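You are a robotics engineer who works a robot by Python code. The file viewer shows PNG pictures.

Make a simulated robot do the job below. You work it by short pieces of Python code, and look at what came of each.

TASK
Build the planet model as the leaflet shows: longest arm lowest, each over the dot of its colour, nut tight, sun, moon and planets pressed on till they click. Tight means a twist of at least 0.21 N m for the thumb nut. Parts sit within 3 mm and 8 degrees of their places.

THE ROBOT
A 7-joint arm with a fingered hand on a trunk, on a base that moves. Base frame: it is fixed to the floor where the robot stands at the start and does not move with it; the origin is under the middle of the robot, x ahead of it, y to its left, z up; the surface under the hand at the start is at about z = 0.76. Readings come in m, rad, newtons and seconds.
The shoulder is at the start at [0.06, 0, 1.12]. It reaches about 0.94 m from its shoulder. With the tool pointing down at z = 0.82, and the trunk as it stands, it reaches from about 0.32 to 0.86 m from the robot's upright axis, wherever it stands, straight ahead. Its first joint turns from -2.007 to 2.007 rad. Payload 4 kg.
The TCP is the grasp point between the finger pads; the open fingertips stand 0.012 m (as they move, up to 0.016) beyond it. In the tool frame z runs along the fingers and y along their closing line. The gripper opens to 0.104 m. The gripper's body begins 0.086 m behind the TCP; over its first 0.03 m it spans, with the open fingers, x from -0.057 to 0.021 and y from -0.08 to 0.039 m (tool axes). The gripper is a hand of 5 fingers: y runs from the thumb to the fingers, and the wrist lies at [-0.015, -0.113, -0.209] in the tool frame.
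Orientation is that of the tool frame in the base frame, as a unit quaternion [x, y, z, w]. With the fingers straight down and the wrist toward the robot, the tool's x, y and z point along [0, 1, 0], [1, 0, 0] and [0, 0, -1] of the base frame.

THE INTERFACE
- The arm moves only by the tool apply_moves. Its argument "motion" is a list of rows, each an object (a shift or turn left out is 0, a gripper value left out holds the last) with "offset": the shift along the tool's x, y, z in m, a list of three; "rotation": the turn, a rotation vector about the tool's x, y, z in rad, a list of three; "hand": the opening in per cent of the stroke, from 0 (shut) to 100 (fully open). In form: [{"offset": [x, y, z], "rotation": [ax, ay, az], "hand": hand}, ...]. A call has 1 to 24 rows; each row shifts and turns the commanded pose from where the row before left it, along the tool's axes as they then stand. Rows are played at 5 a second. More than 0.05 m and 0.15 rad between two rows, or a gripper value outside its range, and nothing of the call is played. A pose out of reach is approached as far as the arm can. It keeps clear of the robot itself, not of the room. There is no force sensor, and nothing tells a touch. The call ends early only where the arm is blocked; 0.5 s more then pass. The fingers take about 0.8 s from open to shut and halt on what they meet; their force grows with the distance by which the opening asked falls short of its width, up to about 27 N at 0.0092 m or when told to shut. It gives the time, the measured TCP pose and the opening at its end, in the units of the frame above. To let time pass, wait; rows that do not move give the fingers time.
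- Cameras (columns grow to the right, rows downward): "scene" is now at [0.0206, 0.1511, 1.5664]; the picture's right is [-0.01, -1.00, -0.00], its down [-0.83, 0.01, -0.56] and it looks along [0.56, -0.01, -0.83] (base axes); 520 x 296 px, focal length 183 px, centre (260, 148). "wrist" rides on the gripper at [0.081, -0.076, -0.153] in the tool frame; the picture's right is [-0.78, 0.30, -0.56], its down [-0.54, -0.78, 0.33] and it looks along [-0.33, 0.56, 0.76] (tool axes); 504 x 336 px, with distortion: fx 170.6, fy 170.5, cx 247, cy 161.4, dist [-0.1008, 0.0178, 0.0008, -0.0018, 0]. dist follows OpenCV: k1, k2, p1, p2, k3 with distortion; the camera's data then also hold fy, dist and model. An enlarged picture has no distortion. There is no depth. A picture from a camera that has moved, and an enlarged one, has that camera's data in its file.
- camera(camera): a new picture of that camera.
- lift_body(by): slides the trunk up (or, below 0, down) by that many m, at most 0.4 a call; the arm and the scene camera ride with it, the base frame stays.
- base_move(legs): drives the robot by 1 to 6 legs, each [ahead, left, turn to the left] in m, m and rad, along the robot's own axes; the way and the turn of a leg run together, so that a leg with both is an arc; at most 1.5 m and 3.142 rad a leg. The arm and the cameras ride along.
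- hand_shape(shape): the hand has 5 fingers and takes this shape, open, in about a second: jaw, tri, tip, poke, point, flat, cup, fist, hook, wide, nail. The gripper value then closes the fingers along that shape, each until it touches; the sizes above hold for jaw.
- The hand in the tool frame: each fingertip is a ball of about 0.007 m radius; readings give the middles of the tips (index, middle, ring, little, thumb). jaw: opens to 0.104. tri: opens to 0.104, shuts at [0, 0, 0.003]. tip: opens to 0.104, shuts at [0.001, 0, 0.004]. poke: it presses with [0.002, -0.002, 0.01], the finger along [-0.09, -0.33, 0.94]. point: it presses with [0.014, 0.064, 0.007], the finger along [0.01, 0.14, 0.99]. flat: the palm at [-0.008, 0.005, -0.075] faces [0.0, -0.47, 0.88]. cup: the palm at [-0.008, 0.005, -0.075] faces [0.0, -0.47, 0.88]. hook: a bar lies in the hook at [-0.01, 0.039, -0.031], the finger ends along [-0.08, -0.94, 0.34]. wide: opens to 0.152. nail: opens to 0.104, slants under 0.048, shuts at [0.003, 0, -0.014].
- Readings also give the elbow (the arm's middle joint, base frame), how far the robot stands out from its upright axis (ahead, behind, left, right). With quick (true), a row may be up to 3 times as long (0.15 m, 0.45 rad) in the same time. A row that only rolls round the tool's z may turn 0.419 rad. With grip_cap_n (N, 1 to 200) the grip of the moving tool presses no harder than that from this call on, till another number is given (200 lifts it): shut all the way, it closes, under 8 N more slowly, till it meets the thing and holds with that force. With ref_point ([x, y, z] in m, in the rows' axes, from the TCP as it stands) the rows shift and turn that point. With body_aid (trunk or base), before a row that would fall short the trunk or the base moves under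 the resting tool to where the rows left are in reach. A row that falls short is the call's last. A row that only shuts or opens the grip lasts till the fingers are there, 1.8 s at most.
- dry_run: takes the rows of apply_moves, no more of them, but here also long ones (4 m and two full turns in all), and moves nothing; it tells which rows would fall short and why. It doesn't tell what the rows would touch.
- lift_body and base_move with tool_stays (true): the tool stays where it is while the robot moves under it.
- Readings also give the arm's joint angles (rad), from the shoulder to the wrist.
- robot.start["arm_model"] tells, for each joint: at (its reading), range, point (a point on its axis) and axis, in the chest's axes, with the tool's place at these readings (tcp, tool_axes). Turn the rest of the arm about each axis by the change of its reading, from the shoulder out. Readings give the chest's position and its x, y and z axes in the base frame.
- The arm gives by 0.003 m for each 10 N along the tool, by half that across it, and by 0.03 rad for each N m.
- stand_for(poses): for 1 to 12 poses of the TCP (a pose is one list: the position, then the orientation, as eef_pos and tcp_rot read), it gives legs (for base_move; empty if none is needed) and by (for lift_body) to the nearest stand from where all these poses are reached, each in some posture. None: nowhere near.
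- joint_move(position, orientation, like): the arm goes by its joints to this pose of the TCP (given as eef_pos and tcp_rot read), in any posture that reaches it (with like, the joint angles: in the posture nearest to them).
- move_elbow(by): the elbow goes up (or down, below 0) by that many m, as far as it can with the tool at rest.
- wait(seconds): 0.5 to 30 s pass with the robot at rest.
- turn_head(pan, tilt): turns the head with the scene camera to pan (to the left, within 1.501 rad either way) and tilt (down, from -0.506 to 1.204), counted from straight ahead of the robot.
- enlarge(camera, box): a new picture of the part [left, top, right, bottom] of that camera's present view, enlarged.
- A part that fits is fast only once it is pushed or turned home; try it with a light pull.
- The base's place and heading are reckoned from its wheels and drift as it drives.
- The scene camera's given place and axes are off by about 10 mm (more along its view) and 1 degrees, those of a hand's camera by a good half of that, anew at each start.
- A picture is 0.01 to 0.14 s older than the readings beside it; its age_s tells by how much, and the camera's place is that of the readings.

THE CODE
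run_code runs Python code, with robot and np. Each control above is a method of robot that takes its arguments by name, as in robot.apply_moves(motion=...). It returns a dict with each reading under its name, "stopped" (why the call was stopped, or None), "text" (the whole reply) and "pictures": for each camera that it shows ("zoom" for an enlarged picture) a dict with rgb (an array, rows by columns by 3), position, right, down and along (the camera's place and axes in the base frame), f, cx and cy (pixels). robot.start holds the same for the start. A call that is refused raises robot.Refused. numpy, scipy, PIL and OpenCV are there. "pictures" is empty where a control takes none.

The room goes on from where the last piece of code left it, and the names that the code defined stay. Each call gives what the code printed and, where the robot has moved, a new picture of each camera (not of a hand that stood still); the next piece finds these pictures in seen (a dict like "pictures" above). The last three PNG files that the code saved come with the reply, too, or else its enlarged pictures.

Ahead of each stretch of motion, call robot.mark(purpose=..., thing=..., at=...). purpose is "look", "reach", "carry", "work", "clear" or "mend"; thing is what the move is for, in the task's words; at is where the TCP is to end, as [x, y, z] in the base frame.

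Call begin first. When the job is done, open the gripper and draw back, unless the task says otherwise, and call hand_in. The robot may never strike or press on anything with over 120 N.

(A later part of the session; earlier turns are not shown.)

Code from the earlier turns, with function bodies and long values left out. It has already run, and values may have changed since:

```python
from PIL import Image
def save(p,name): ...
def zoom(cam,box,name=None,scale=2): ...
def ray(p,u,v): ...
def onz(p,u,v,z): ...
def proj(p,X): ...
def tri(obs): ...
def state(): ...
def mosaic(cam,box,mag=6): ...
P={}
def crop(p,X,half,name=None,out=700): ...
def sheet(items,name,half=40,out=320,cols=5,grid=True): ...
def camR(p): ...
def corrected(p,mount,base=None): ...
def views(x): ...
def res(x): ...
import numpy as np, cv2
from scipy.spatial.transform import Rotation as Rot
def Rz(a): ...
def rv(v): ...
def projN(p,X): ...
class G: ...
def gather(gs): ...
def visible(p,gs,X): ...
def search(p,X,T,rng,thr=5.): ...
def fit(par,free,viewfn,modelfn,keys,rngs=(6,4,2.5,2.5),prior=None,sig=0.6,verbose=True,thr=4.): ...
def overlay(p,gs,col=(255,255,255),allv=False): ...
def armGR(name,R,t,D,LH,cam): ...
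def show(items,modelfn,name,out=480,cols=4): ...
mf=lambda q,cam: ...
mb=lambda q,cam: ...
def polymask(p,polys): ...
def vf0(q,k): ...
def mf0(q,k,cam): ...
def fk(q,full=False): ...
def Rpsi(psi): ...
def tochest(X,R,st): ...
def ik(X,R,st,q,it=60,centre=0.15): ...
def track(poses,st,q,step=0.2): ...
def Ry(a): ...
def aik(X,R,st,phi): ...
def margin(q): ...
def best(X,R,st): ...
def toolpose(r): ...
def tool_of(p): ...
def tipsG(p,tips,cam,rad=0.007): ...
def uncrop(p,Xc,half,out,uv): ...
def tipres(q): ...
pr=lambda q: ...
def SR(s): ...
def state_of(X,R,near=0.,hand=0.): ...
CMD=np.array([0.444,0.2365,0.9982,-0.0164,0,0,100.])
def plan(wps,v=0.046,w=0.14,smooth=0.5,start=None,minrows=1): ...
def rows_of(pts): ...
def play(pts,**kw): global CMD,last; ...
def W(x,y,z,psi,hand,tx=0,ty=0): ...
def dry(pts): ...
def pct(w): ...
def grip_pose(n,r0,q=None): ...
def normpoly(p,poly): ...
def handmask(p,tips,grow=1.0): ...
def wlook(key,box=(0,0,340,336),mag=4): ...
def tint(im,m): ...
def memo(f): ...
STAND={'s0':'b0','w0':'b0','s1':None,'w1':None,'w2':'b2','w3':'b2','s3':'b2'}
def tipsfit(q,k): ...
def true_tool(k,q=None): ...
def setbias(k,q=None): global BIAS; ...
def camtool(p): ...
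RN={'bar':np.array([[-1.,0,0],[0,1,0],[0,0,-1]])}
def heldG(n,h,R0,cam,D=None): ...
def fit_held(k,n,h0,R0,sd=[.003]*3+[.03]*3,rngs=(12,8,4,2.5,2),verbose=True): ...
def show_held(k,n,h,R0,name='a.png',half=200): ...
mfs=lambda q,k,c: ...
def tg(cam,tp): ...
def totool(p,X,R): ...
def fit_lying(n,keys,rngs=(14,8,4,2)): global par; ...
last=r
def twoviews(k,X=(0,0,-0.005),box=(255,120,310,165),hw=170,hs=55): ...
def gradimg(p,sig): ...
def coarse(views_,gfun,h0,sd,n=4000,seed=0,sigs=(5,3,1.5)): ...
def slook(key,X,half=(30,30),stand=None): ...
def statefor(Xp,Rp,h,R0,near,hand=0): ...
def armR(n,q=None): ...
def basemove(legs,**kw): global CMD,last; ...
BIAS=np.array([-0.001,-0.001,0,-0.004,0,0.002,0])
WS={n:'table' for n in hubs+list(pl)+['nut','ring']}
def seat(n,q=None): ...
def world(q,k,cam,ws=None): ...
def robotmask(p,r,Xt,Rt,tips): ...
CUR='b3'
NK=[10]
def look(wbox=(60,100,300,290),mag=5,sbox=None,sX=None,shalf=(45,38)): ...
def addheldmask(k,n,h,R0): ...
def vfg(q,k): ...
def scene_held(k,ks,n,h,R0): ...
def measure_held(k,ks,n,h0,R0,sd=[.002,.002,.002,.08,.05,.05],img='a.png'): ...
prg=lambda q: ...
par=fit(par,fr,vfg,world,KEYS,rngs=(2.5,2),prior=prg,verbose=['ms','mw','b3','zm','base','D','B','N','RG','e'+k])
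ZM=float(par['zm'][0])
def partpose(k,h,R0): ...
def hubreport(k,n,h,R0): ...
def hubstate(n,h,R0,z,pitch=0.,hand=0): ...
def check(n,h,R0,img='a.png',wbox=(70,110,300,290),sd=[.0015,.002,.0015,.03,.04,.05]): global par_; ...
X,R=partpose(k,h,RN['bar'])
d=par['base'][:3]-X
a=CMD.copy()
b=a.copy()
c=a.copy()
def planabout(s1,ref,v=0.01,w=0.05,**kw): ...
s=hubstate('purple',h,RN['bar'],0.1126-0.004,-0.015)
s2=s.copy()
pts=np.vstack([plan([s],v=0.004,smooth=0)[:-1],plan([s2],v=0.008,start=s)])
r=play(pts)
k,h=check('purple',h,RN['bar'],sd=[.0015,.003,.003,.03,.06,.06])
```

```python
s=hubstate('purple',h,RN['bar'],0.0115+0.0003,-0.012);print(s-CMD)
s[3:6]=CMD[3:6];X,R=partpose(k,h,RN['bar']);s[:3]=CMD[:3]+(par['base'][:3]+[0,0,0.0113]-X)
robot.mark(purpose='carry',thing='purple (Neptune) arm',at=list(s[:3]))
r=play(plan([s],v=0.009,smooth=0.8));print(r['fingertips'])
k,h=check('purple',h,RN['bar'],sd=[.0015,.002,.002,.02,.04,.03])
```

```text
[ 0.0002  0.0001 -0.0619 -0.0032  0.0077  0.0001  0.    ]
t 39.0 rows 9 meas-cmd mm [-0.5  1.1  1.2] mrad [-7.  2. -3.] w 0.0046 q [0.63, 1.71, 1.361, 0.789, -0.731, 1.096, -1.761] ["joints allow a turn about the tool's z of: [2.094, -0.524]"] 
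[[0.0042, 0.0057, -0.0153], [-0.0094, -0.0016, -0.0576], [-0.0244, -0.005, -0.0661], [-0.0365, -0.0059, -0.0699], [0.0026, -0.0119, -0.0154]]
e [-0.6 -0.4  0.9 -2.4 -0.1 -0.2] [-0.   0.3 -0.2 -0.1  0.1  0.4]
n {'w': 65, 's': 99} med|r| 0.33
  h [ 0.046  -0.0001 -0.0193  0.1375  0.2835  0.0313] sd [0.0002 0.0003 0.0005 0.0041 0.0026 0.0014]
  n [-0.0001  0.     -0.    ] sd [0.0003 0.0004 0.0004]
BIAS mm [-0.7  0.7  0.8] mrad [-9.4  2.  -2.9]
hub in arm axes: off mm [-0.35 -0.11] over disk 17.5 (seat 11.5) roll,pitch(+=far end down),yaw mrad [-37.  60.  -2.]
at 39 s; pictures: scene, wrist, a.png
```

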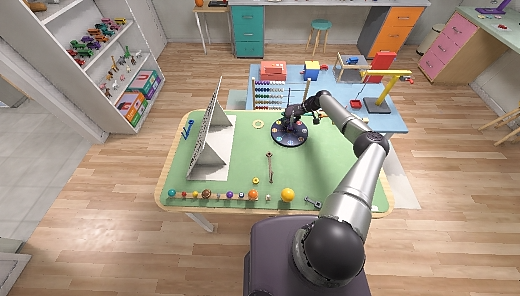

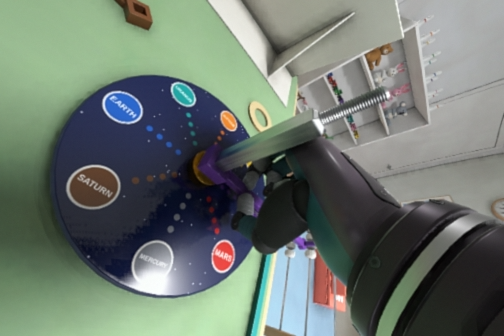

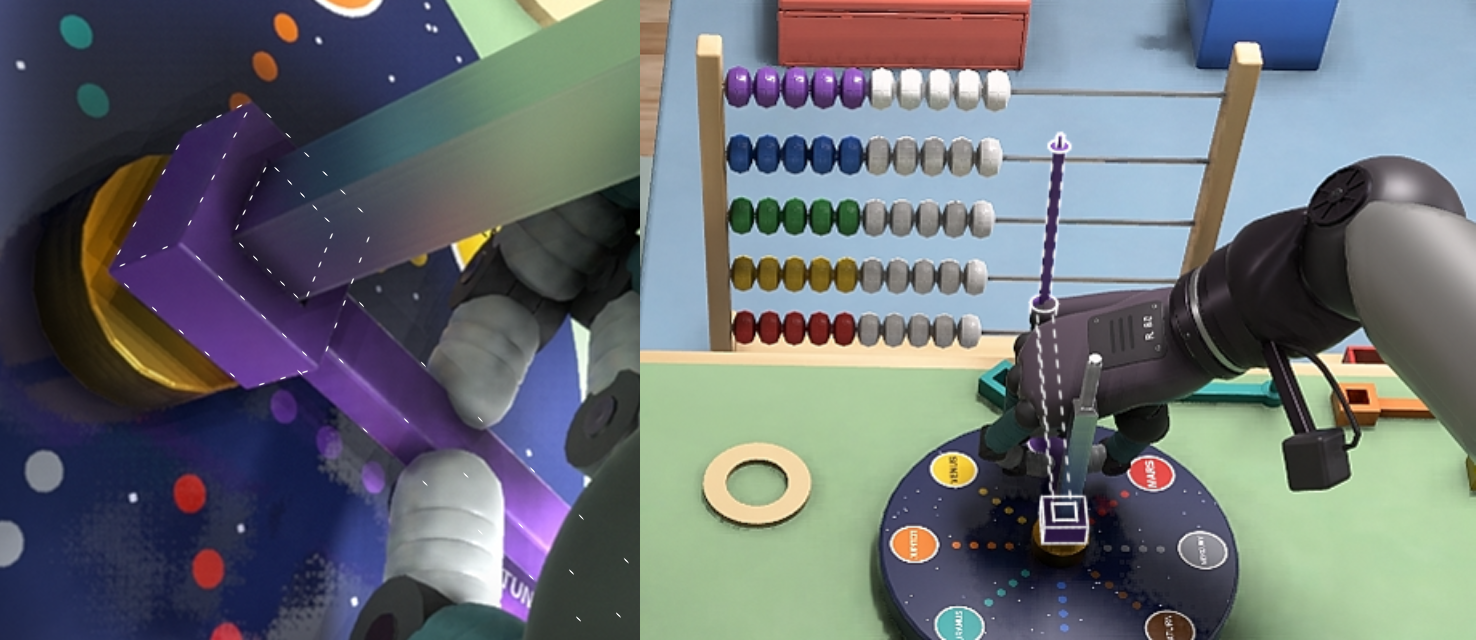

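```python
def planref(wps,ref,start=None,**kw):
    "wps: command states whose position is that of the tool point ref"
    a=(CMD if start is None else start).copy();a[:3]+=SR(a)@ref
    pts=plan(wps,start=a,**kw)
    for p in pts: p[:3]-=SR(p)@ref
    return pts
def polar(r,ang,z,lean,hand,psi=None):
    "pinch at radius r, direction ang from the post; post on the index side; hand leaning outward by lean"
    d=np.array([np.cos(ang),np.sin(ang),0]);t=lean*np.array([-d[1],d[0]]);p=par['base'][:3]+r*d
    return W(p[0],p[1],z,ang+np.pi/2 if psi is None else psi,hand,t[0],t[1])
PIN=np.array([0.0025,-0.002,-0.0148])
WS['purple']='on';par['dpurple']=np.array([0,0,0.006,0,-0.03,0.05])
a0=par['base'][3];zh=par['base'][2]+0.0175+0.013
o=CMD.copy();o[6]=pct(0.019);o[2]+=0.002
robot.mark(purpose='work',thing='purple (Neptune) arm',at=[par['base'][0],par['base'][1]-0.01,0.80])
wps=[polar(0.048,a0,zh+0.02,-0.15,pct(0.019)),polar(0.042,a0-0.5,zh+0.024,0.05,pct(0.019)),polar(0.032,a0-1.1,zh+0.022,0.25,pct(0.017)),polar(0.022,a0-np.pi/2,zh+0.018,0.36,pct(0.016))]
pts=np.vstack([CMD,o,planref(wps,PIN,start=o,v=0.02,w=0.14)]);print(len(pts));dry(pts)
def postclear(pts):
    o=[]
    for s in pts:
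        s=s+BIAS;R=SR(s);zz=np.linspace(0.80,0.931,30);T=(np.c_[np.full(30,par['base'][0]),np.full(30,par['base'][1]),zz]-s[:3])@R
        m=(T[:,2]<-0.072)&(T[:,2]>-0.11);o.append(T[m,0].min() if m.any() else 1)
    return np.round(np.array(o),3)
print(postclear(pts))
```

```text
18
dry: every row is in reach
fingertips at the last pose, as now bent (base frame): [[0.691, 0.004, 0.832], [0.682, -0.023, 0.868], [0.678, -0.04, 0.869], [0.676, -0.053, 0.869], [0.673, 0.003, 0.832]]
[0.025 0.025 0.025 0.03  0.036 0.039 0.042 0.045 0.047 0.046 0.047 0.047
 0.049 0.049 0.048 0.048 0.048 0.048]
at 39 s; pictures: scene, wrist
```

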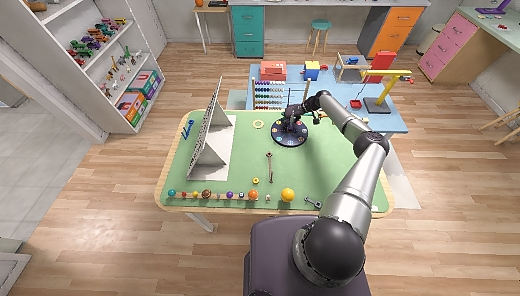

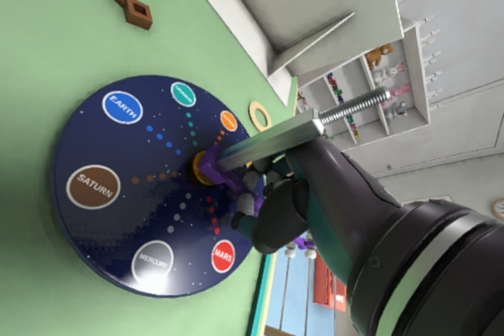

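```python
r=play(pts);print(r['fingertips'])
def locate(wbox=(70,110,300,290),mag=4,scene=True,rngs=(10,6,3,2),sX=None,shalf=(40,32)):
    k,ks=look(wbox=wbox,mag=mag,sX=((par['base'][:3]+[0,0,0.05] if sX is None else sX) if scene else None),shalf=shalf)
    par.update(fit(par,{'e'+k:[.002]*3+[.003]*3},vfg,world,[k],rngs=rngs,verbose=False))
    if ks: par.update(fit(par,{'e'+ks:[.001]*3+[.001]*3},vfg,world,[ks],rngs=(4,2),verbose=False))
    print('e',np.round(par['e'+k]*1e3,1),np.round(par['e'+ks]*1e3,1) if ks else '');setbias(k);return k,ks
def fit_on(n,keys,rngs=(8,5,3,2)):
    par.setdefault('d'+n,np.zeros(6))
    par.update(fit(par,{'d'+n:[.0003,.0003,.006,.03,.04,.04]},vfg,world,keys,rngs=rngs,verbose=False,thr=2.5))
    print(n,'off seat mm',np.round(par['d'+n][:3]*1e3,1),'yaw,roll,pitch mrad',np.round(par['d'+n][3:]*1e3))
def showw(k,ks,X,hw=0.3,hs=110,name='a.png',extra=None):
    ims=[]
    for kk,half in((k,P[k]['f']*hw),(ks,hs)):
        if kk is None: continue
        q=crop(vfg(par,kk),np.array(X),half,out=700);ims.append(overlay(q,world(par,kk,q['position'])+(extra(q['position']) if extra else [])))
    Image.fromarray(np.hstack(ims)).save(name)
k,ks=locate(shalf=(40,42));fit_on('purple',[k,ks]);showw(k,ks,par['base'][:3]+[0.02,0,0.04],hs=200)
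```

```text
t 43.0 rows 17 meas-cmd mm [-0.7  2.8 -0.1] mrad [ 1. -1.  5.] w 0.0169 q [0.688, 1.178, 0.667, 1.51, -0.578, 0.075, 0.175] ["joints allow a turn about the tool's z of: [2.618, -1.92]"] 
[[0.0032, 0.0159, -0.0136], [-0.0085, -0.0045, -0.0465], [-0.0252, -0.0072, -0.0555], [-0.0367, -0.0083, -0.0606], [0.0035, -0.0163, -0.0155]]
e [-0.8 -0.9 -0.7 -2.2  0.3 -1. ] [-0.3  0.7 -0.6 -0.1  0.2  0.3]
BIAS mm [ 0.   3.3 -0.7] mrad [-0.6 -3.2  4.5]
purple off seat mm [-0.1 -0.2  5.2] yaw,roll,pitch mrad [  0. -26.  51.]
at 43 s; pictures: scene, wrist, a.png
```

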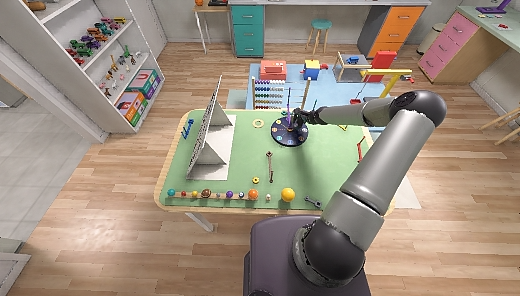

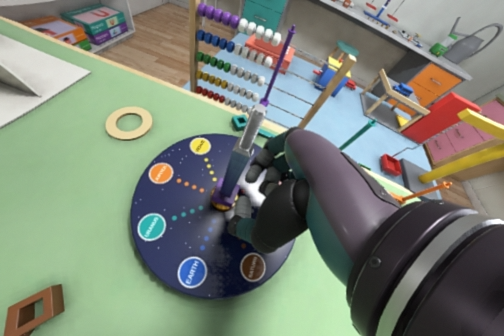

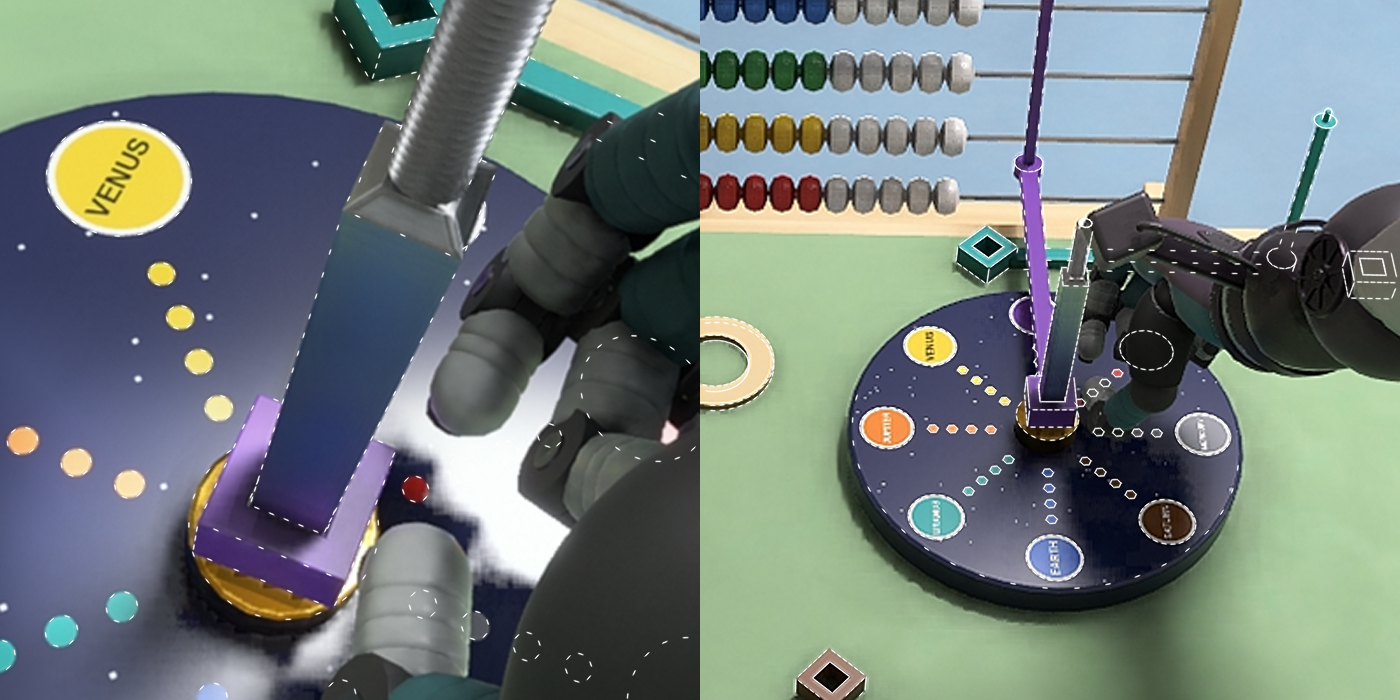

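```python
def survey(fitbase=True,box=(150,60,392,215),show=None):
    "whole-table head picture: base pose against the other parts"
    NK[0]+=1;ks='s%d'%NK[0];P[ks]=mosaic('scene',box,6);STAND[ks]=CUR;par['e'+ks]=np.zeros(6);P[ks]['cs']=0.5;P[ks]['ws']=dict(WS)
    X,R=toolpose(last);P[ks]['mask']=robotmask(vfg(par,ks),last,X,R,np.array(last['fingertips']))
    f={'e'+ks:[.001]*3+[.0015]*3}
    if fitbase: f['base']=[.004,.004,0,.03,0,0]
    q=fit(par,f,vfg,world,[ks],rngs=(6,3,2),verbose=False)
    print('e',np.round(q['e'+ks]*1e3,1),'base moved mm/mrad',np.round((q['base']-par['base'])[[0,1,3]]*1e3,1))
    if show:
        v=vfg(q,ks);Image.fromarray(overlay(v,world(q,ks,v['position']))).save(show)
    return ks,q
ks2,q=survey()
```

```text
e [-0.6  0.7 -0.4  0.1  0.4  0.8] base moved mm/mrad [-0.  -0.1 -0.6]
at 43 s; pictures: 401_zoom.png, 402_zoom.png, 403_zoom.png
```

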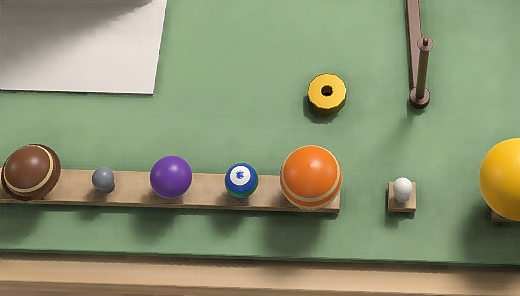

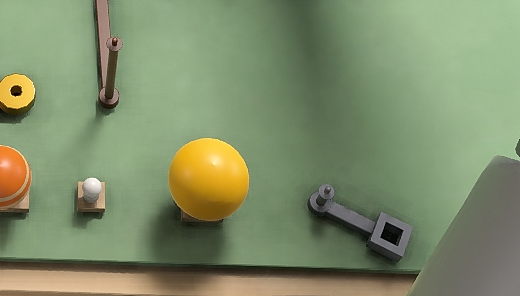

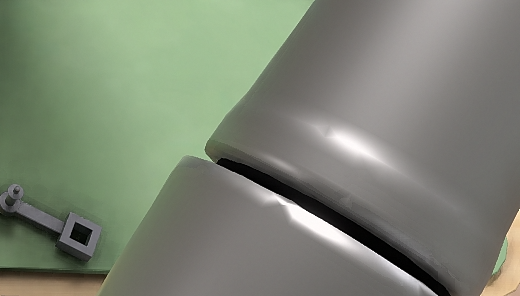

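```python
def blank(): Image.new('RGB',(8,8)).save('a.png')
PIN=(np.array(last['fingertips'][0])+last['fingertips'][4])/2
hand=CMD[6];ztop=seat('purple')[2]+0.013
def pp(r,z): 
    s=polar(r,a0-np.pi/2,z,0.37,hand);s[5]-=0.06;return s
pts=planref([pp(0.005,ztop+0.005+0.0155),pp(0.005,ztop+0.0105-0.002)],PIN,v=0.007,w=0.05);print(len(pts),postclear(pts))
r=play(np.vstack([pts,pts[-1]]));print(r['fingertips'])
b0=BIAS.copy()
k,ks=locate(shalf=(40,50));print('bias change',np.round((BIAS-b0)*1e3,1));fit_on('purple',[k,ks],rngs=(14,8,5,3,2));showw(k,ks,par['base'][:3]+[0.02,0,0.04],hs=240)
```

```text
6 [0.046 0.042 0.037 0.033 0.032 0.031]
t 44.4 rows 6 meas-cmd mm [0.1 2.  2.4] mrad [ 3. -2.  8.] w 0.0171 q [0.653, 1.187, 0.613, 1.557, -0.562, -0.073, 0.19] ["joints allow a turn about the tool's z of: [2.793, -1.047]"] 
[[0.0032, 0.0159, -0.0136], [-0.0085, -0.0045, -0.0465], [-0.0252, -0.0072, -0.0555], [-0.0367, -0.0083, -0.0606], [0.0025, -0.0148, -0.0159]]
e [-1.4 -0.5  0.1 -2.5 -0.8  1.4] [-0.2  0.6 -0.7 -0.   0.1  0.6]
BIAS mm [-1.2  2.7  1.7] mrad [-1.4 -2.3  5.2]
bias change [-1.3 -0.6  2.4 -0.8  0.9  0.7  0. ]
purple off seat mm [-0.1  0.1  0.9] yaw,roll,pitch mrad [ 9. -0.  2.]
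at 45 s; pictures: scene, wrist, a.png
```

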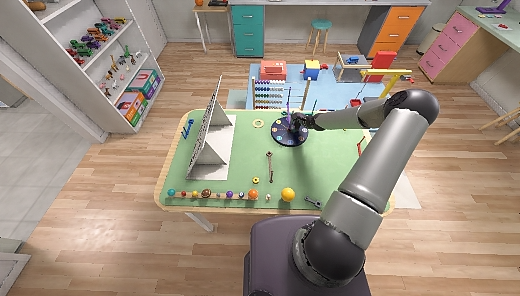

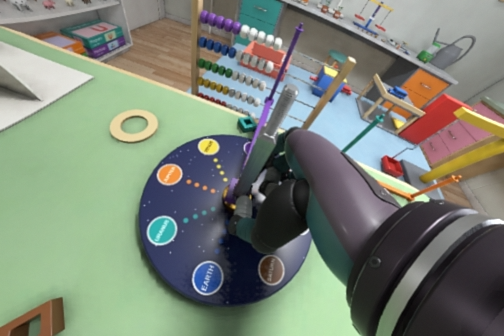

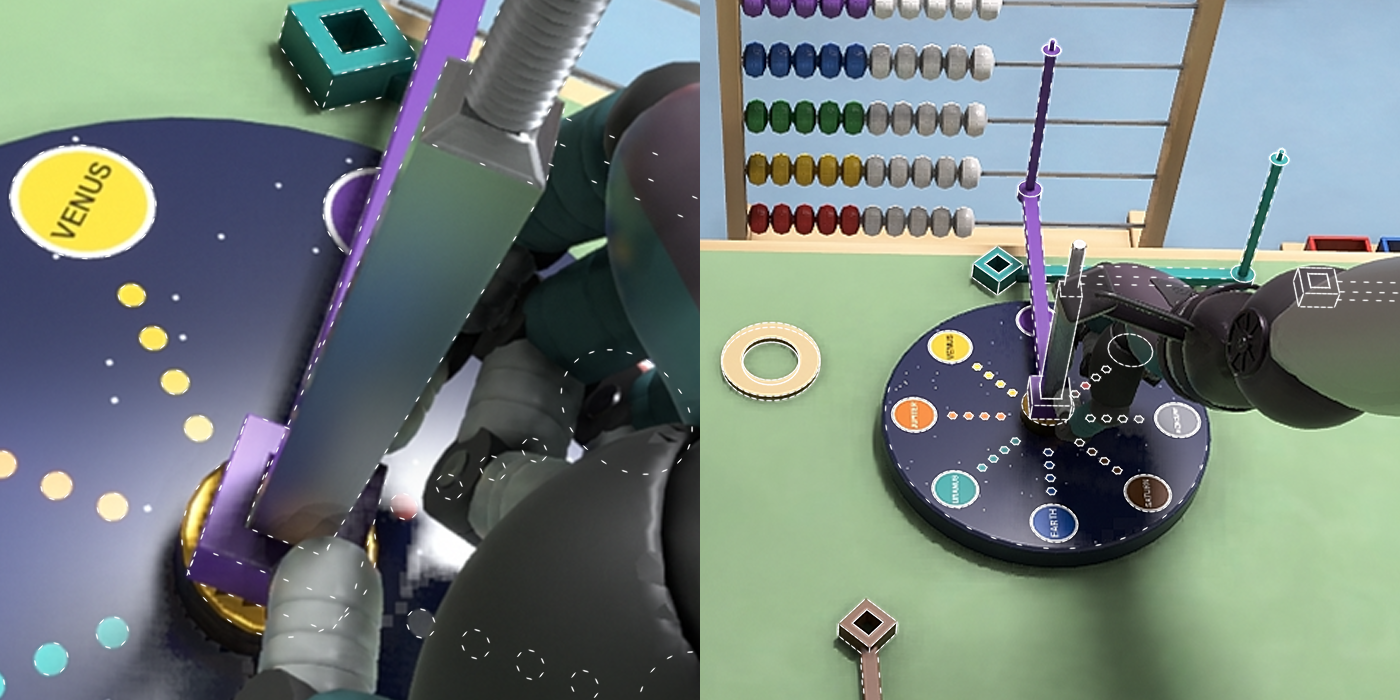

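```python
BIAS=b0.copy();par['B'][5]=0.012;par['dpurple']=np.zeros(6)
x,y,ps=grip_pose('teal',0.07)
robot.mark(purpose='clear',thing='purple (Neptune) arm',at=[0.69,-0.02,0.825])
PIN0=np.array([0.003,0.0,-0.0145])
def pinchW(x,y,z,psi,hand,tx=0,ty=0): return W(x,y,z,psi,hand,tx,ty)
c=CMD.copy();c[:3]+=SR(c)@PIN0;u=c.copy();u[2]+=0.008;u[1]-=0.012
wps=[u,W(0.70,-0.035,0.84,ps,pct(0.017),0.15,0),W(x-0.02,y-0.012,0.83,ps,pct(0.017)),W(x+0.002,y,ZM+0.035,ps,pct(0.017))]
pts=planref(wps,PIN0,v=0.035);print(len(pts),postclear(pts));dry(pts)
robot.mark(purpose='reach',thing='teal (Uranus) arm',at=[x,y,ZM-0.005])
r=play(pts);print(r['fingertips'],r['elbow'])
k,ks=locate(wbox=(60,80,320,310),scene=False)
fit_on('purple',[k]);fit_lying('teal',[k],rngs=(5,3,2))
showw(k,None,[x,y+0.02,ZM],hw=0.6)
```

```text
9 [0.031 0.044 0.058 0.067 0.068 0.065 0.062 0.055 0.05 ]
dry: every row is in reach
fingertips at the last pose, as now bent (base frame): [[0.838, -0.034, 0.799], [0.817, -0.045, 0.833], [0.813, -0.061, 0.841], [0.812, -0.072, 0.847], [0.807, -0.032, 0.802]]
t 46.7 rows 8 meas-cmd mm [-2.2  1.7 -1.5] mrad [2. 1. 6.] w 0.0171 q [0.279, 1.367, 0.344, 0.846, -0.539, 0.337, 0.187] ["joints allow a turn about the tool's z of: [1.222, -0.698]"] 
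[[0.0032, 0.0159, -0.0136], [-0.0085, -0.0045, -0.0465], [-0.0252, -0.0072, -0.0555], [-0.0367, -0.0083, -0.0606], [0.0026, -0.0167, -0.015]] [0.4124, -0.0517, 1.19]
e [ 0.2 -2.  -1.9  1.1 -4.1 -0.3] 
BIAS mm [-1.8  2.6 -0.9] mrad [2.9 4.2 3.3]
purple off seat mm [-0.  -0.1  3.8] yaw,roll,pitch mrad [ 1. 10. 38.]
n {'w21': 72} med|r| 0.60
  teal [ 0.8252  0.0382  0.7666 -1.625   0.      0.    ] sd [0.0001 0.0001 0.0037]
at 47 s; pictures: scene, wrist, a.png
```

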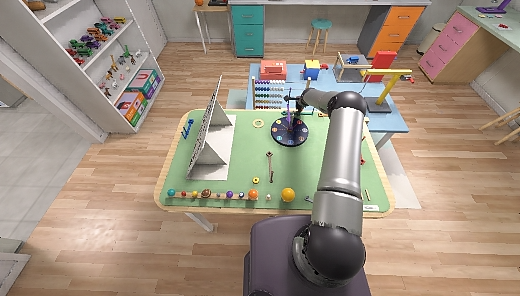

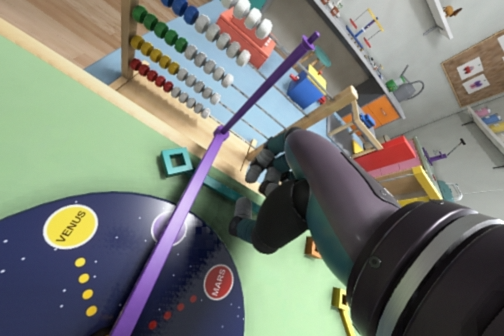

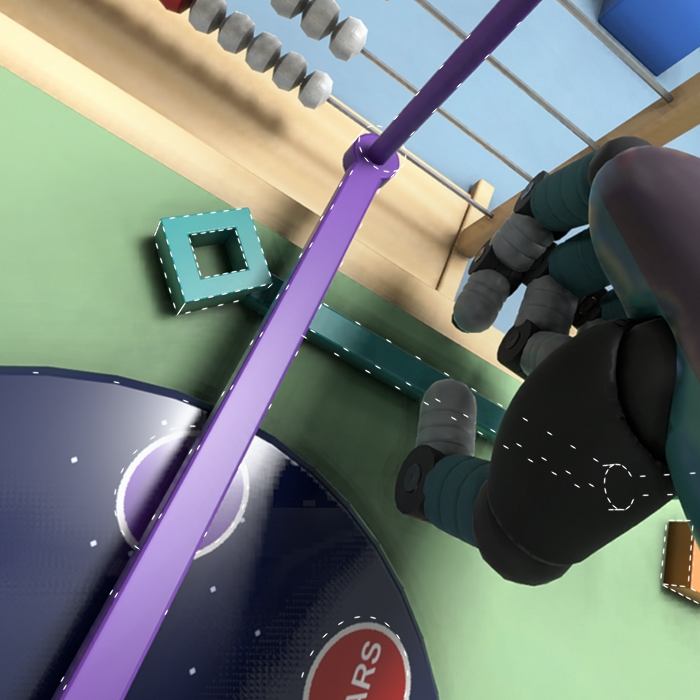

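```python
def coarse_e(k,sd=(.0012,.0012,.0012,.002,.002,.002),skip=(),n=1500):
    "cross-entropy search of the view's pose error against the world model"
    rs=np.random.RandomState(1);mu=np.zeros(6);sd=np.array(sd);cov=np.diag(sd**2);q=dict(par);q['e'+k]=mu;p=vfg(q,k)
    gs=world(q,k,p['position']);X,T,Wt=gather(gs);ok=visible(p,gs,X)&(Wt>0.25);X,T,Wt=X[ok],T[ok],Wt[ok]
    if len(X)>500: i=rs.choice(len(X),500,replace=False);X,T,Wt=X[i],T[i],Wt[i]
    Rc=camR(p);Xc=(X-p['position'])@Rc;Tc=T@Rc;c=np.array([p['cx'],p['cy']])
    uv=c+p['f']*Xc[:,:2]/Xc[:,2:];Y=Xc+1e-4*Tc;t=c+p['f']*Y[:,:2]/Y[:,2:]-uv;t/=np.linalg.norm(t,axis=1,keepdims=True)+1e-12
    for sg in (4,2.5,1.5):
        gx,gy=gradimg(p,sg)
        for it in range(2):
            E=rs.multivariate_normal(mu,cov,n);Y=Xc[None]-E[:,None,:3];Y=Y-np.cross(E[:,None,3:],Y);uv=c+p['f']*Y[...,:2]/Y[...,2:]
            i=np.clip(uv.astype(int),0,[gx.shape[1]-1,gx.shape[0]-1])
            a=np.linalg.norm(gx[i[...,1],i[...,0]]*-t[:,1:2]+gy[i[...,1],i[...,0]]*t[:,0:1],axis=2)*sg
            sc=(np.sqrt(np.minimum(a,30))*Wt).sum(1)-0.5*((E/sd)**2).sum(1)
            top=E[np.argsort(-sc)[:n//30]];mu=top.mean(0);cov=0.8*np.cov(top.T)+0.15*cov
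    return mu
def locfit(k,extra={},rngs=(4,3,2)):
    par['e'+k]=coarse_e(k)
    pr=lambda q:q['e'+k]/np.array([.0012]*3+[.002]*3)
    par.update(fit(par,{'e'+k:0.02,**extra},vfg,world,[k],rngs=rngs,verbose=False,prior=pr,thr=3))
par['dpurple']=np.zeros(6);par['teal'][:]=[0.8256,0.0382,0.7666,-1.6324,0,0]
locfit(k,{'dpurple':[.0003,.0003,.0005,.02,.02,.02],'teal':[.0005,.0005,0,.003,0,0]},rngs=(6,4,3,2))
print(par['e'+k],par['dpurple'],par['teal']);setbias(k)
showw(k,None,[x-0.02,y+0.02,ZM],hw=0.8)
```

```text
[-0.0013 -0.0026 -0.0006 -0.0007  0.0007  0.0017] [-0.      0.0001 -0.0001  0.0007  0.0028  0.0193] [ 0.8258  0.0384  0.7666 -1.6319  0.      0.    ]
BIAS mm [-1.   2.8 -2.2] mrad [-1.2  0.9  1.6]
at 47 s; pictures: a.png
```

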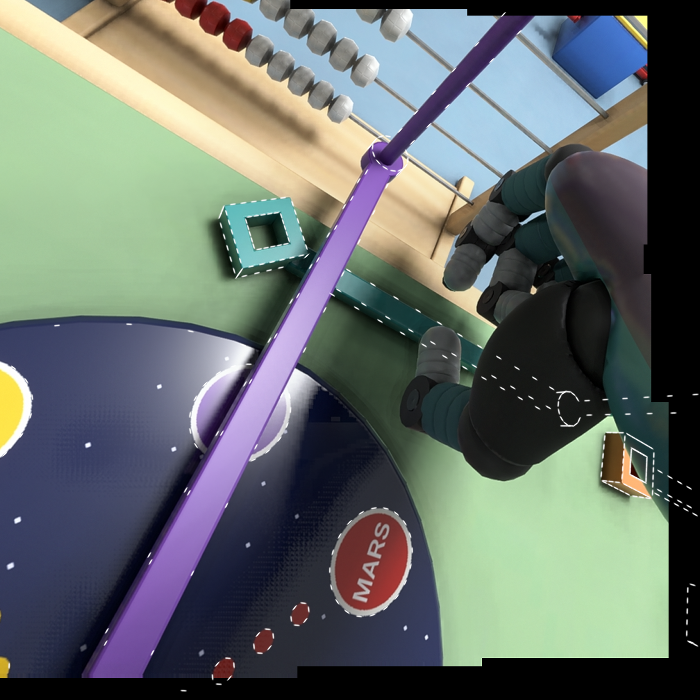

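```python
q=crop(vfg(par,k),np.array([x-0.02,y+0.02,ZM]),P[k]['f']*0.8,out=700);X,R=true_tool(k)
for uv in [(402,400),(404,422),(420,432),(415,378)]:
    Xw=onz(q,*uv,X[2]+0.015);print(np.round(R.T@(Xw-X),4),np.linalg.norm((Xw-par['base'][:3])[:2]))
x,y,ps=grip_pose('teal',0.07);print(X+R@PIN0,x,y)
```

```text
[ 0.0088 -0.0387 -0.0151] 0.11006088436837365
[ 0.0055 -0.0446 -0.0151] 0.1059541971931819
[-0.0013 -0.0453 -0.0151] 0.10838545406353796
[ 0.007  -0.0303 -0.0151] 0.11857439648870845
[ 0.8222 -0.032   0.7996] 0.8215529151310903 -0.03147879438402866
at 47 s; pictures: none, as the robot has not moved
```

```python
hand=CMD[6]
pts=planref([W(x+0.0008,y,ZM+0.022,ps,hand),W(x+0.0008,y,ZM+0.0088,ps,hand)],PIN0,v=0.012)
g=pts[-1].copy();g[6]=0
r=play(np.vstack([pts,g]),grip_cap_n=8);print(r['fingertips'])
robot.mark(purpose='carry',thing='teal (Uranus) arm',at=[0.64,0.075,0.81])
WS['teal']='hand'
u=CMD.copy();u[2]+=0.006
r=play(np.vstack([CMD,CMD,plan([u],v=0.004)[1:]]),grip_cap_n=22);print(r['fingertips'])
k,ks=look(wbox=(60,80,320,310),mag=4);h=np.array([0.073,0,-0.005,0,0,0]);addheldmask(k,'teal',h,RN['bar'])
locfit(k,{'dpurple':[.0003,.0003,.0005,.01,.01,.02]},rngs=(6,4,3,2));setbias(k);print(par['dpurple'])
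def held_w(k,n,h0,R0,sd=[.002,.004,.003,.08,.05,.07],img='a.png'):
    a=camtool(P[k]);h=coarse([a],lambda h,c:heldG(n,h,R0,c),h0,sd,n=3000)
    h=fit_held(k,n,h,R0,rngs=(4,2.5,2),sd=[.003]*3+[.1]*3)
    if img: show_held(k,n,h,R0,name=img,half=P[k]['f']*0.5)
    return h
h=held_w(k,'teal',h,RN['bar']);X,R=partpose(k,h,RN['bar']);print('hub',X,'over mat',X[2]-ZM,Rot.from_matrix(R).as_euler('ZYX'))
```

```text
t 48.9 rows 5 meas-cmd mm [-0.9  2.3 -1.9] mrad [ 1. -6.  3.] w 0.0091 q [0.262, 1.422, 0.325, 0.803, -0.541, 0.318, 0.192] ["joints allow a turn about the tool's z of: [1.047, -0.698]"] 
[[0.0035, 0.0091, -0.0151], [-0.0081, -0.004, -0.0504], [-0.0251, -0.0068, -0.0581], [-0.0363, -0.0078, -0.064], [0.0028, -0.0126, -0.016]]
t 50.5 rows 4 meas-cmd mm [-1.2  2.4 -1.7] mrad [ 1. -6.  3.] w 0.0048 q [0.264, 1.405, 0.323, 0.819, -0.539, 0.321, 0.194] ["joints allow a turn about the tool's z of: [1.047, -0.698]"] 
[[0.0043, 0.009, -0.0138], [-0.0075, -0.0028, -0.0583], [-0.0249, -0.005, -0.0649], [-0.0356, -0.0062, -0.0699], [0.0033, -0.0117, -0.0154]]
BIAS mm [-0.3  3.3 -1.9] mrad [-2.  -5.6  0.5]
[-0.0001  0.0001 -0.0001  0.0017  0.0048  0.0339]
n {'w22': 72} med|r| 0.36
  h [ 0.0729 -0.0009 -0.0057  0.0665  0.0093 -0.0076] sd [0.0001 0.0004 0.0005 0.0123 0.0063 0.0033]
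hub [0.8265 0.0388 0.7719] over mat 0.005847509032836595 [-1.6255  0.0031 -0.065 ]
at 50 s; pictures: scene, wrist, a.png
```

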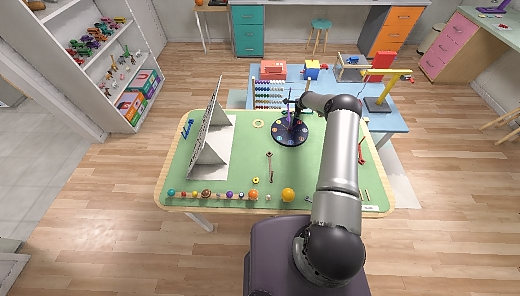

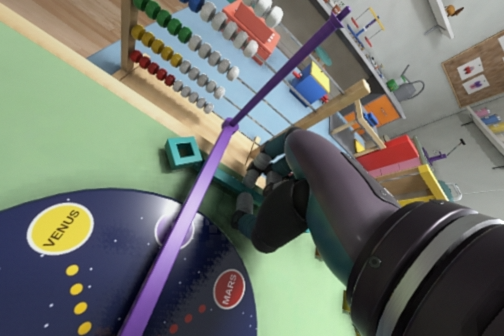

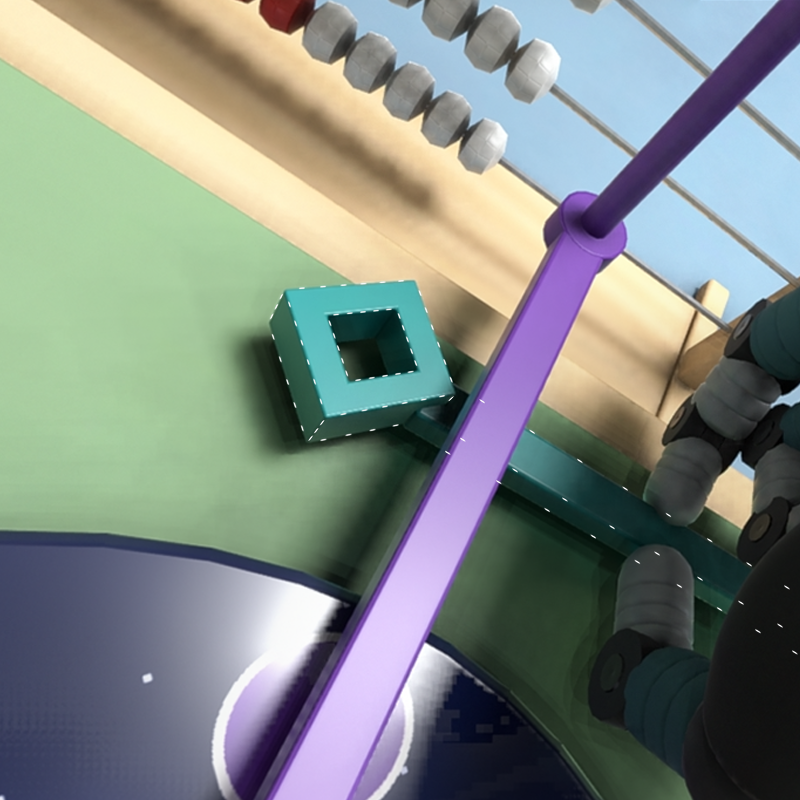

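```python
def partwp(h,R0,X,th,pitch=0.,near=None,hand=0,roll=0.):
    s=statefor(X,Rz(th)@rv([roll,pitch,0]),h,R0,th+np.pi/2 if near is None else near,hand);s[:3]=X;return s-BIAS
R0=RN['bar'];pb=par['base'][:3];th1=par['base'][3]+3*np.pi/4-2*np.pi
wps=[partwp(h,R0,[0.839,-0.021,0.7725],-1.62,-0.06,roll=-0.05)]
p1=planref(wps,h[:3],v=0.016,w=0.05,smooth=0.4)
wps=[partwp(h,R0,[0.832,-0.03,0.86],-1.72,-0.04,roll=-0.04),partwp(h,R0,[0.78,-0.015,0.945],-2.45,-0.02),partwp(h,R0,pb+[0.012,-0.003,0.168],th1+0.25),partwp(h,R0,pb+[0,0,0.157],th1,-0.01)]
p2=planref(wps,h[:3],start=p1[-1],v=0.035,w=0.14)
print(len(p1),len(p2));pts=np.vstack([p1[:-1],p2]);dry(pts)
```

```text
6 21
dry: every row is in reach
fingertips at the last pose, as now bent (base frame): [[0.632, 0.068, 0.953], [0.636, 0.086, 0.996], [0.627, 0.1, 1.004], [0.621, 0.109, 1.009], [0.647, 0.083, 0.953]]
at 50 s; pictures: scene, wrist
```

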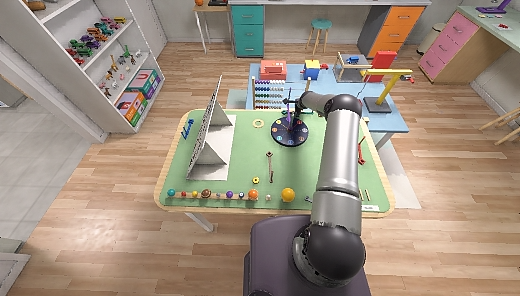

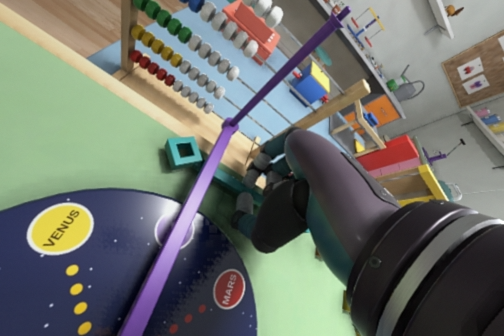

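```python
r=play(p1)
assert 0.003<r['gripper_width']<0.008
r=play(p2);print(r['fingertips'],r['elbow'])
def check(n,h,R0,img='a.png',wbox=(50,60,310,320),sd=[.0015,.004,.004,.04,.06,.07]):
    k,ks=look(wbox=wbox,mag=4,sX=par['base'][:3]+[0,0,0.03],shalf=(40,25))
    addheldmask(k,n,h,R0);locfit(k)
    par.update(fit(par,{'e'+ks:[.001]*3+[.001]*3},vfg,world,[ks],rngs=(4,2),verbose=False))
    h=measure_held(k,ks,n,h,R0,sd=sd,img=img);locfit(k)
    print('e',np.round(par['e'+k]*1e3,1),np.round(par['e'+ks]*1e3,1));setbias(k);hubreport(k,n,h,R0);return k,h
k,h=check('teal',h,R0,wbox=(0,0,330,336))
save(P[k],'b.png')
```

```text
t 52.0 rows 5 meas-cmd mm [-0.4  3.4 -1.8] mrad [-6.  1.  5.] w 0.0048 q [0.339, 1.485, 0.426, 0.658, -0.621, 0.403, 0.082] ["joints allow a turn about the tool's z of: [1.047, -0.524]"] 
t 57.1 rows 20 meas-cmd mm [1.  2.8 2.3] mrad [ 4. -2.  2.] w 0.0048 q [-0.377, 1.196, -0.496, 0.768, 0.042, 1.824, 2.433] ["joints allow a turn about the tool's z of: [0.349, -5.061]"] 
[[0.0043, 0.009, -0.0138], [-0.0075, -0.0028, -0.0583], [-0.025, -0.004, -0.0656], [-0.0361, -0.0046, -0.0711], [0.0033, -0.0117, -0.0154]] [0.3907, 0.1642, 1.2495]
n {'w': 77} med|r| 0.28
  h [ 0.0732  0.0007 -0.005   0.0452  0.0085  0.0135] sd [0.0001 0.0004 0.0005 0.0118 0.0056 0.0026]
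  n [0. 0. 0.] sd [0.0005 0.0005 0.0005]
e [-2.   1.4 -2.3 -1.1  1.6  1.1] [ 0.1  0.3 -0.1 -0.3  0.2  0.1]
BIAS mm [4.2 3.3 1.8] mrad [ 0.6 -2.1  6. ]
hub in arm axes: off mm [-3.18 -1.77] over disk 159.8 (seat 25.1) roll,pitch(+=far end down),yaw mrad [ 23. -17. -18.]
at 57 s; pictures: scene, wrist, a.png, b.png
```

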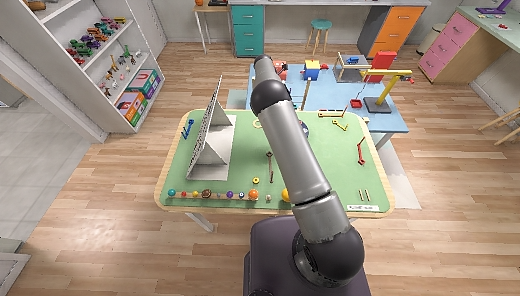

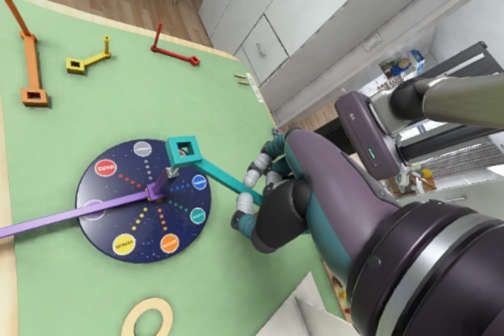

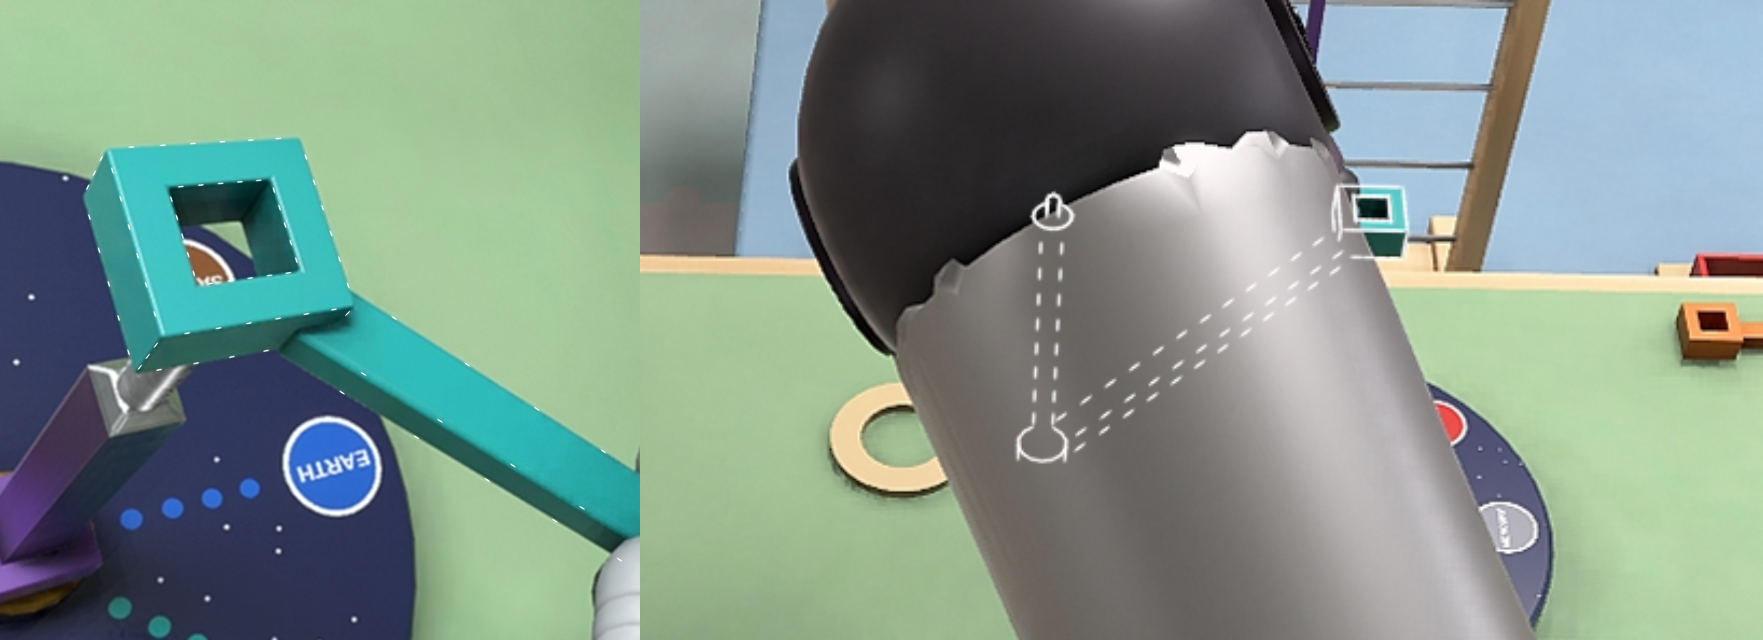

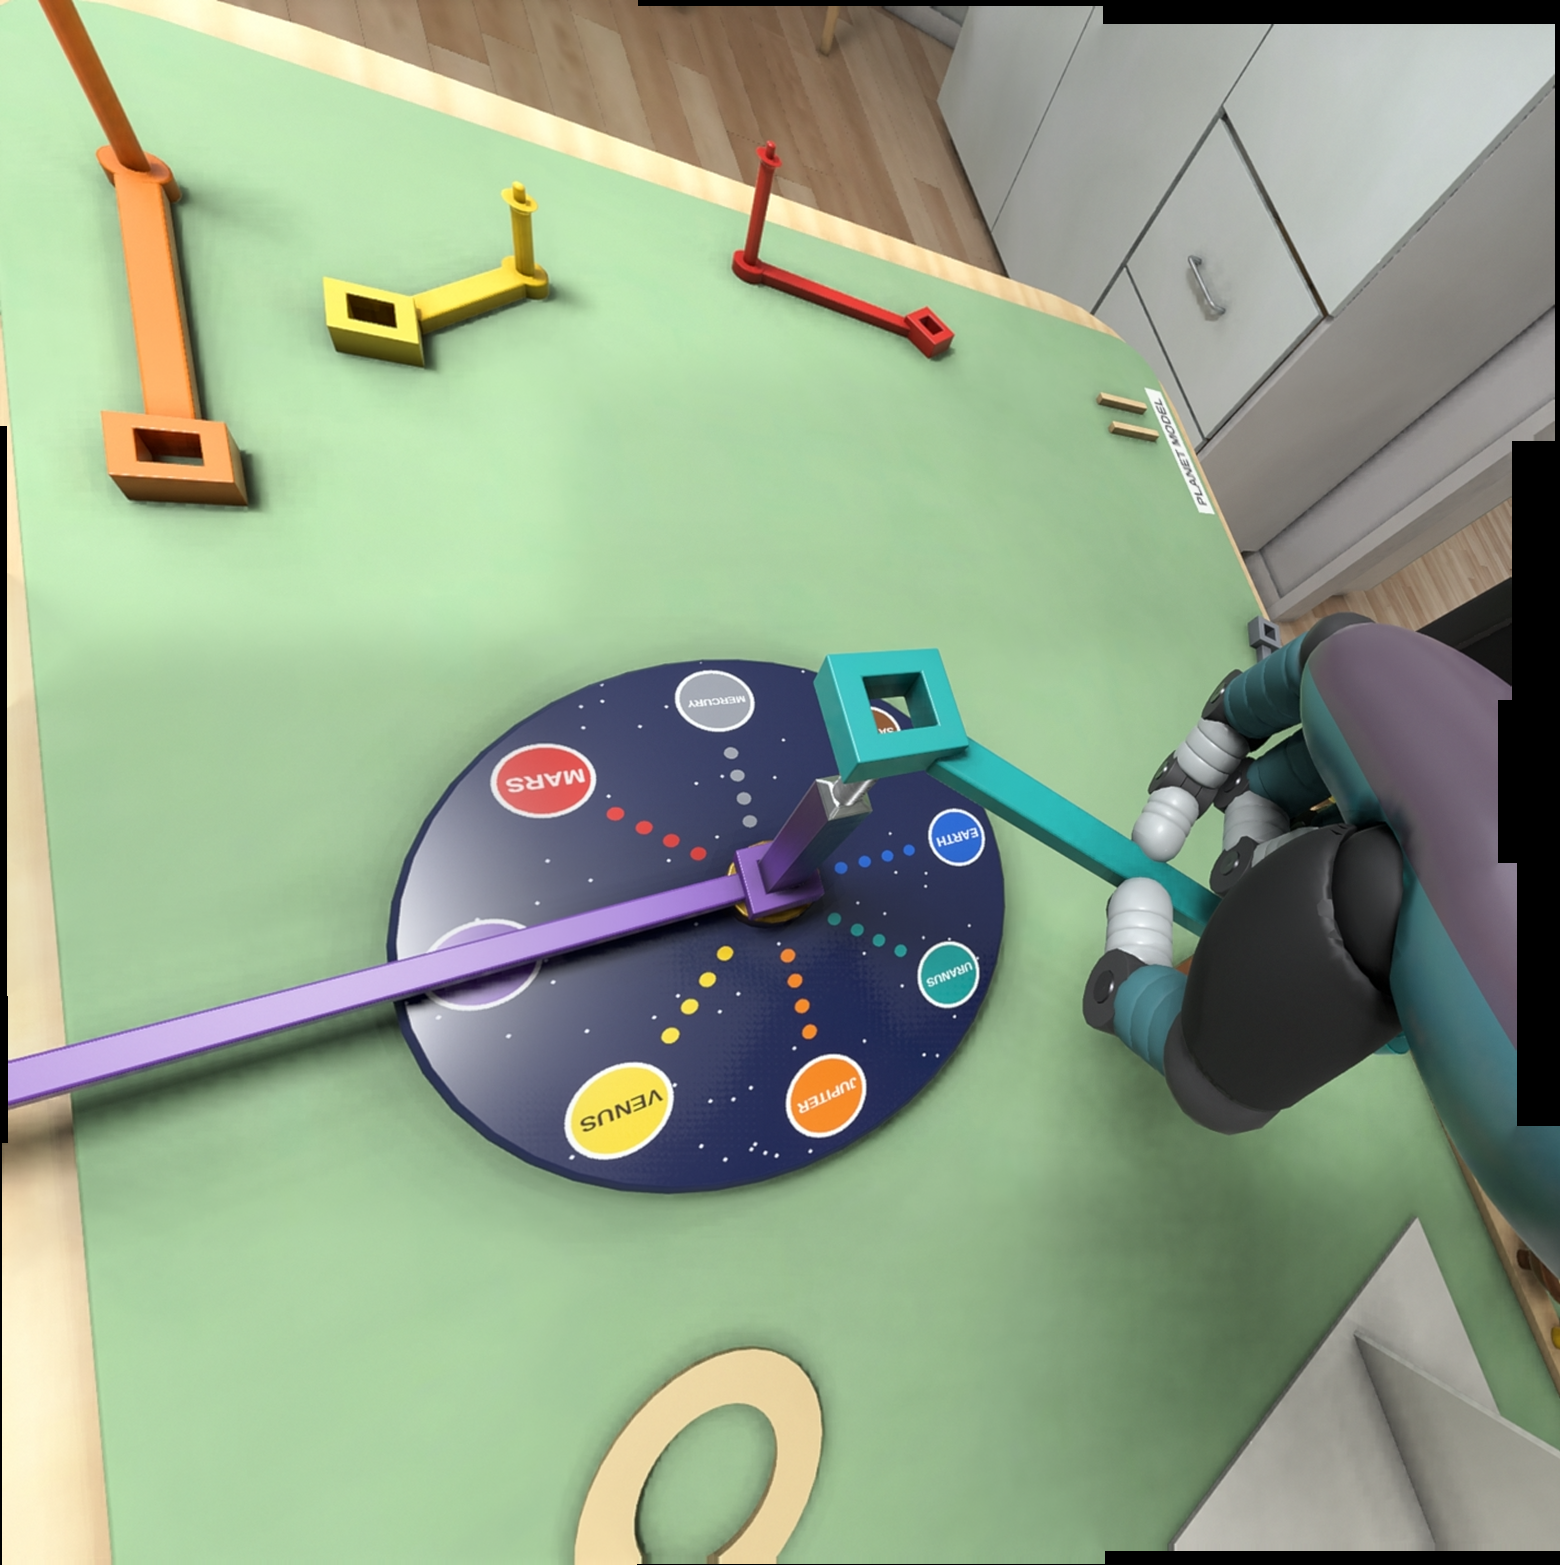

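```python
body=mosaic('wrist',[280,50,504,220],mag=3);vb=corrected(body,par['mw']+par['e'+k],par[CUR])
im=vb['rgb'].copy()
def line3(im,p,a,b,col):
    uv=projN(p,np.linspace(a,b,20));cv2.polylines(im,[np.int32(uv)],False,col,1,cv2.LINE_AA)
bx,by=last['robot x, y, heading'][:2]
for z in (0.8,0.9,1.0):
    line3(im,vb,[bx+0.15,by-0.15,z],[bx+0.15,by+0.15,z],(255,0,0))
for xx,col in((0.0,(0,255,0)),(-0.1,(0,0,255))):
    line3(im,vb,[bx+xx,by-0.1,0.7],[bx+xx,by-0.1,1.3],col);line3(im,vb,[bx+xx,by+0.1,0.7],[bx+xx,by+0.1,1.3],col)
Image.fromarray(im).save('a.png');print(im.shape)
```

```text
(622, 808, 3)
at 57 s; pictures: a.png
```

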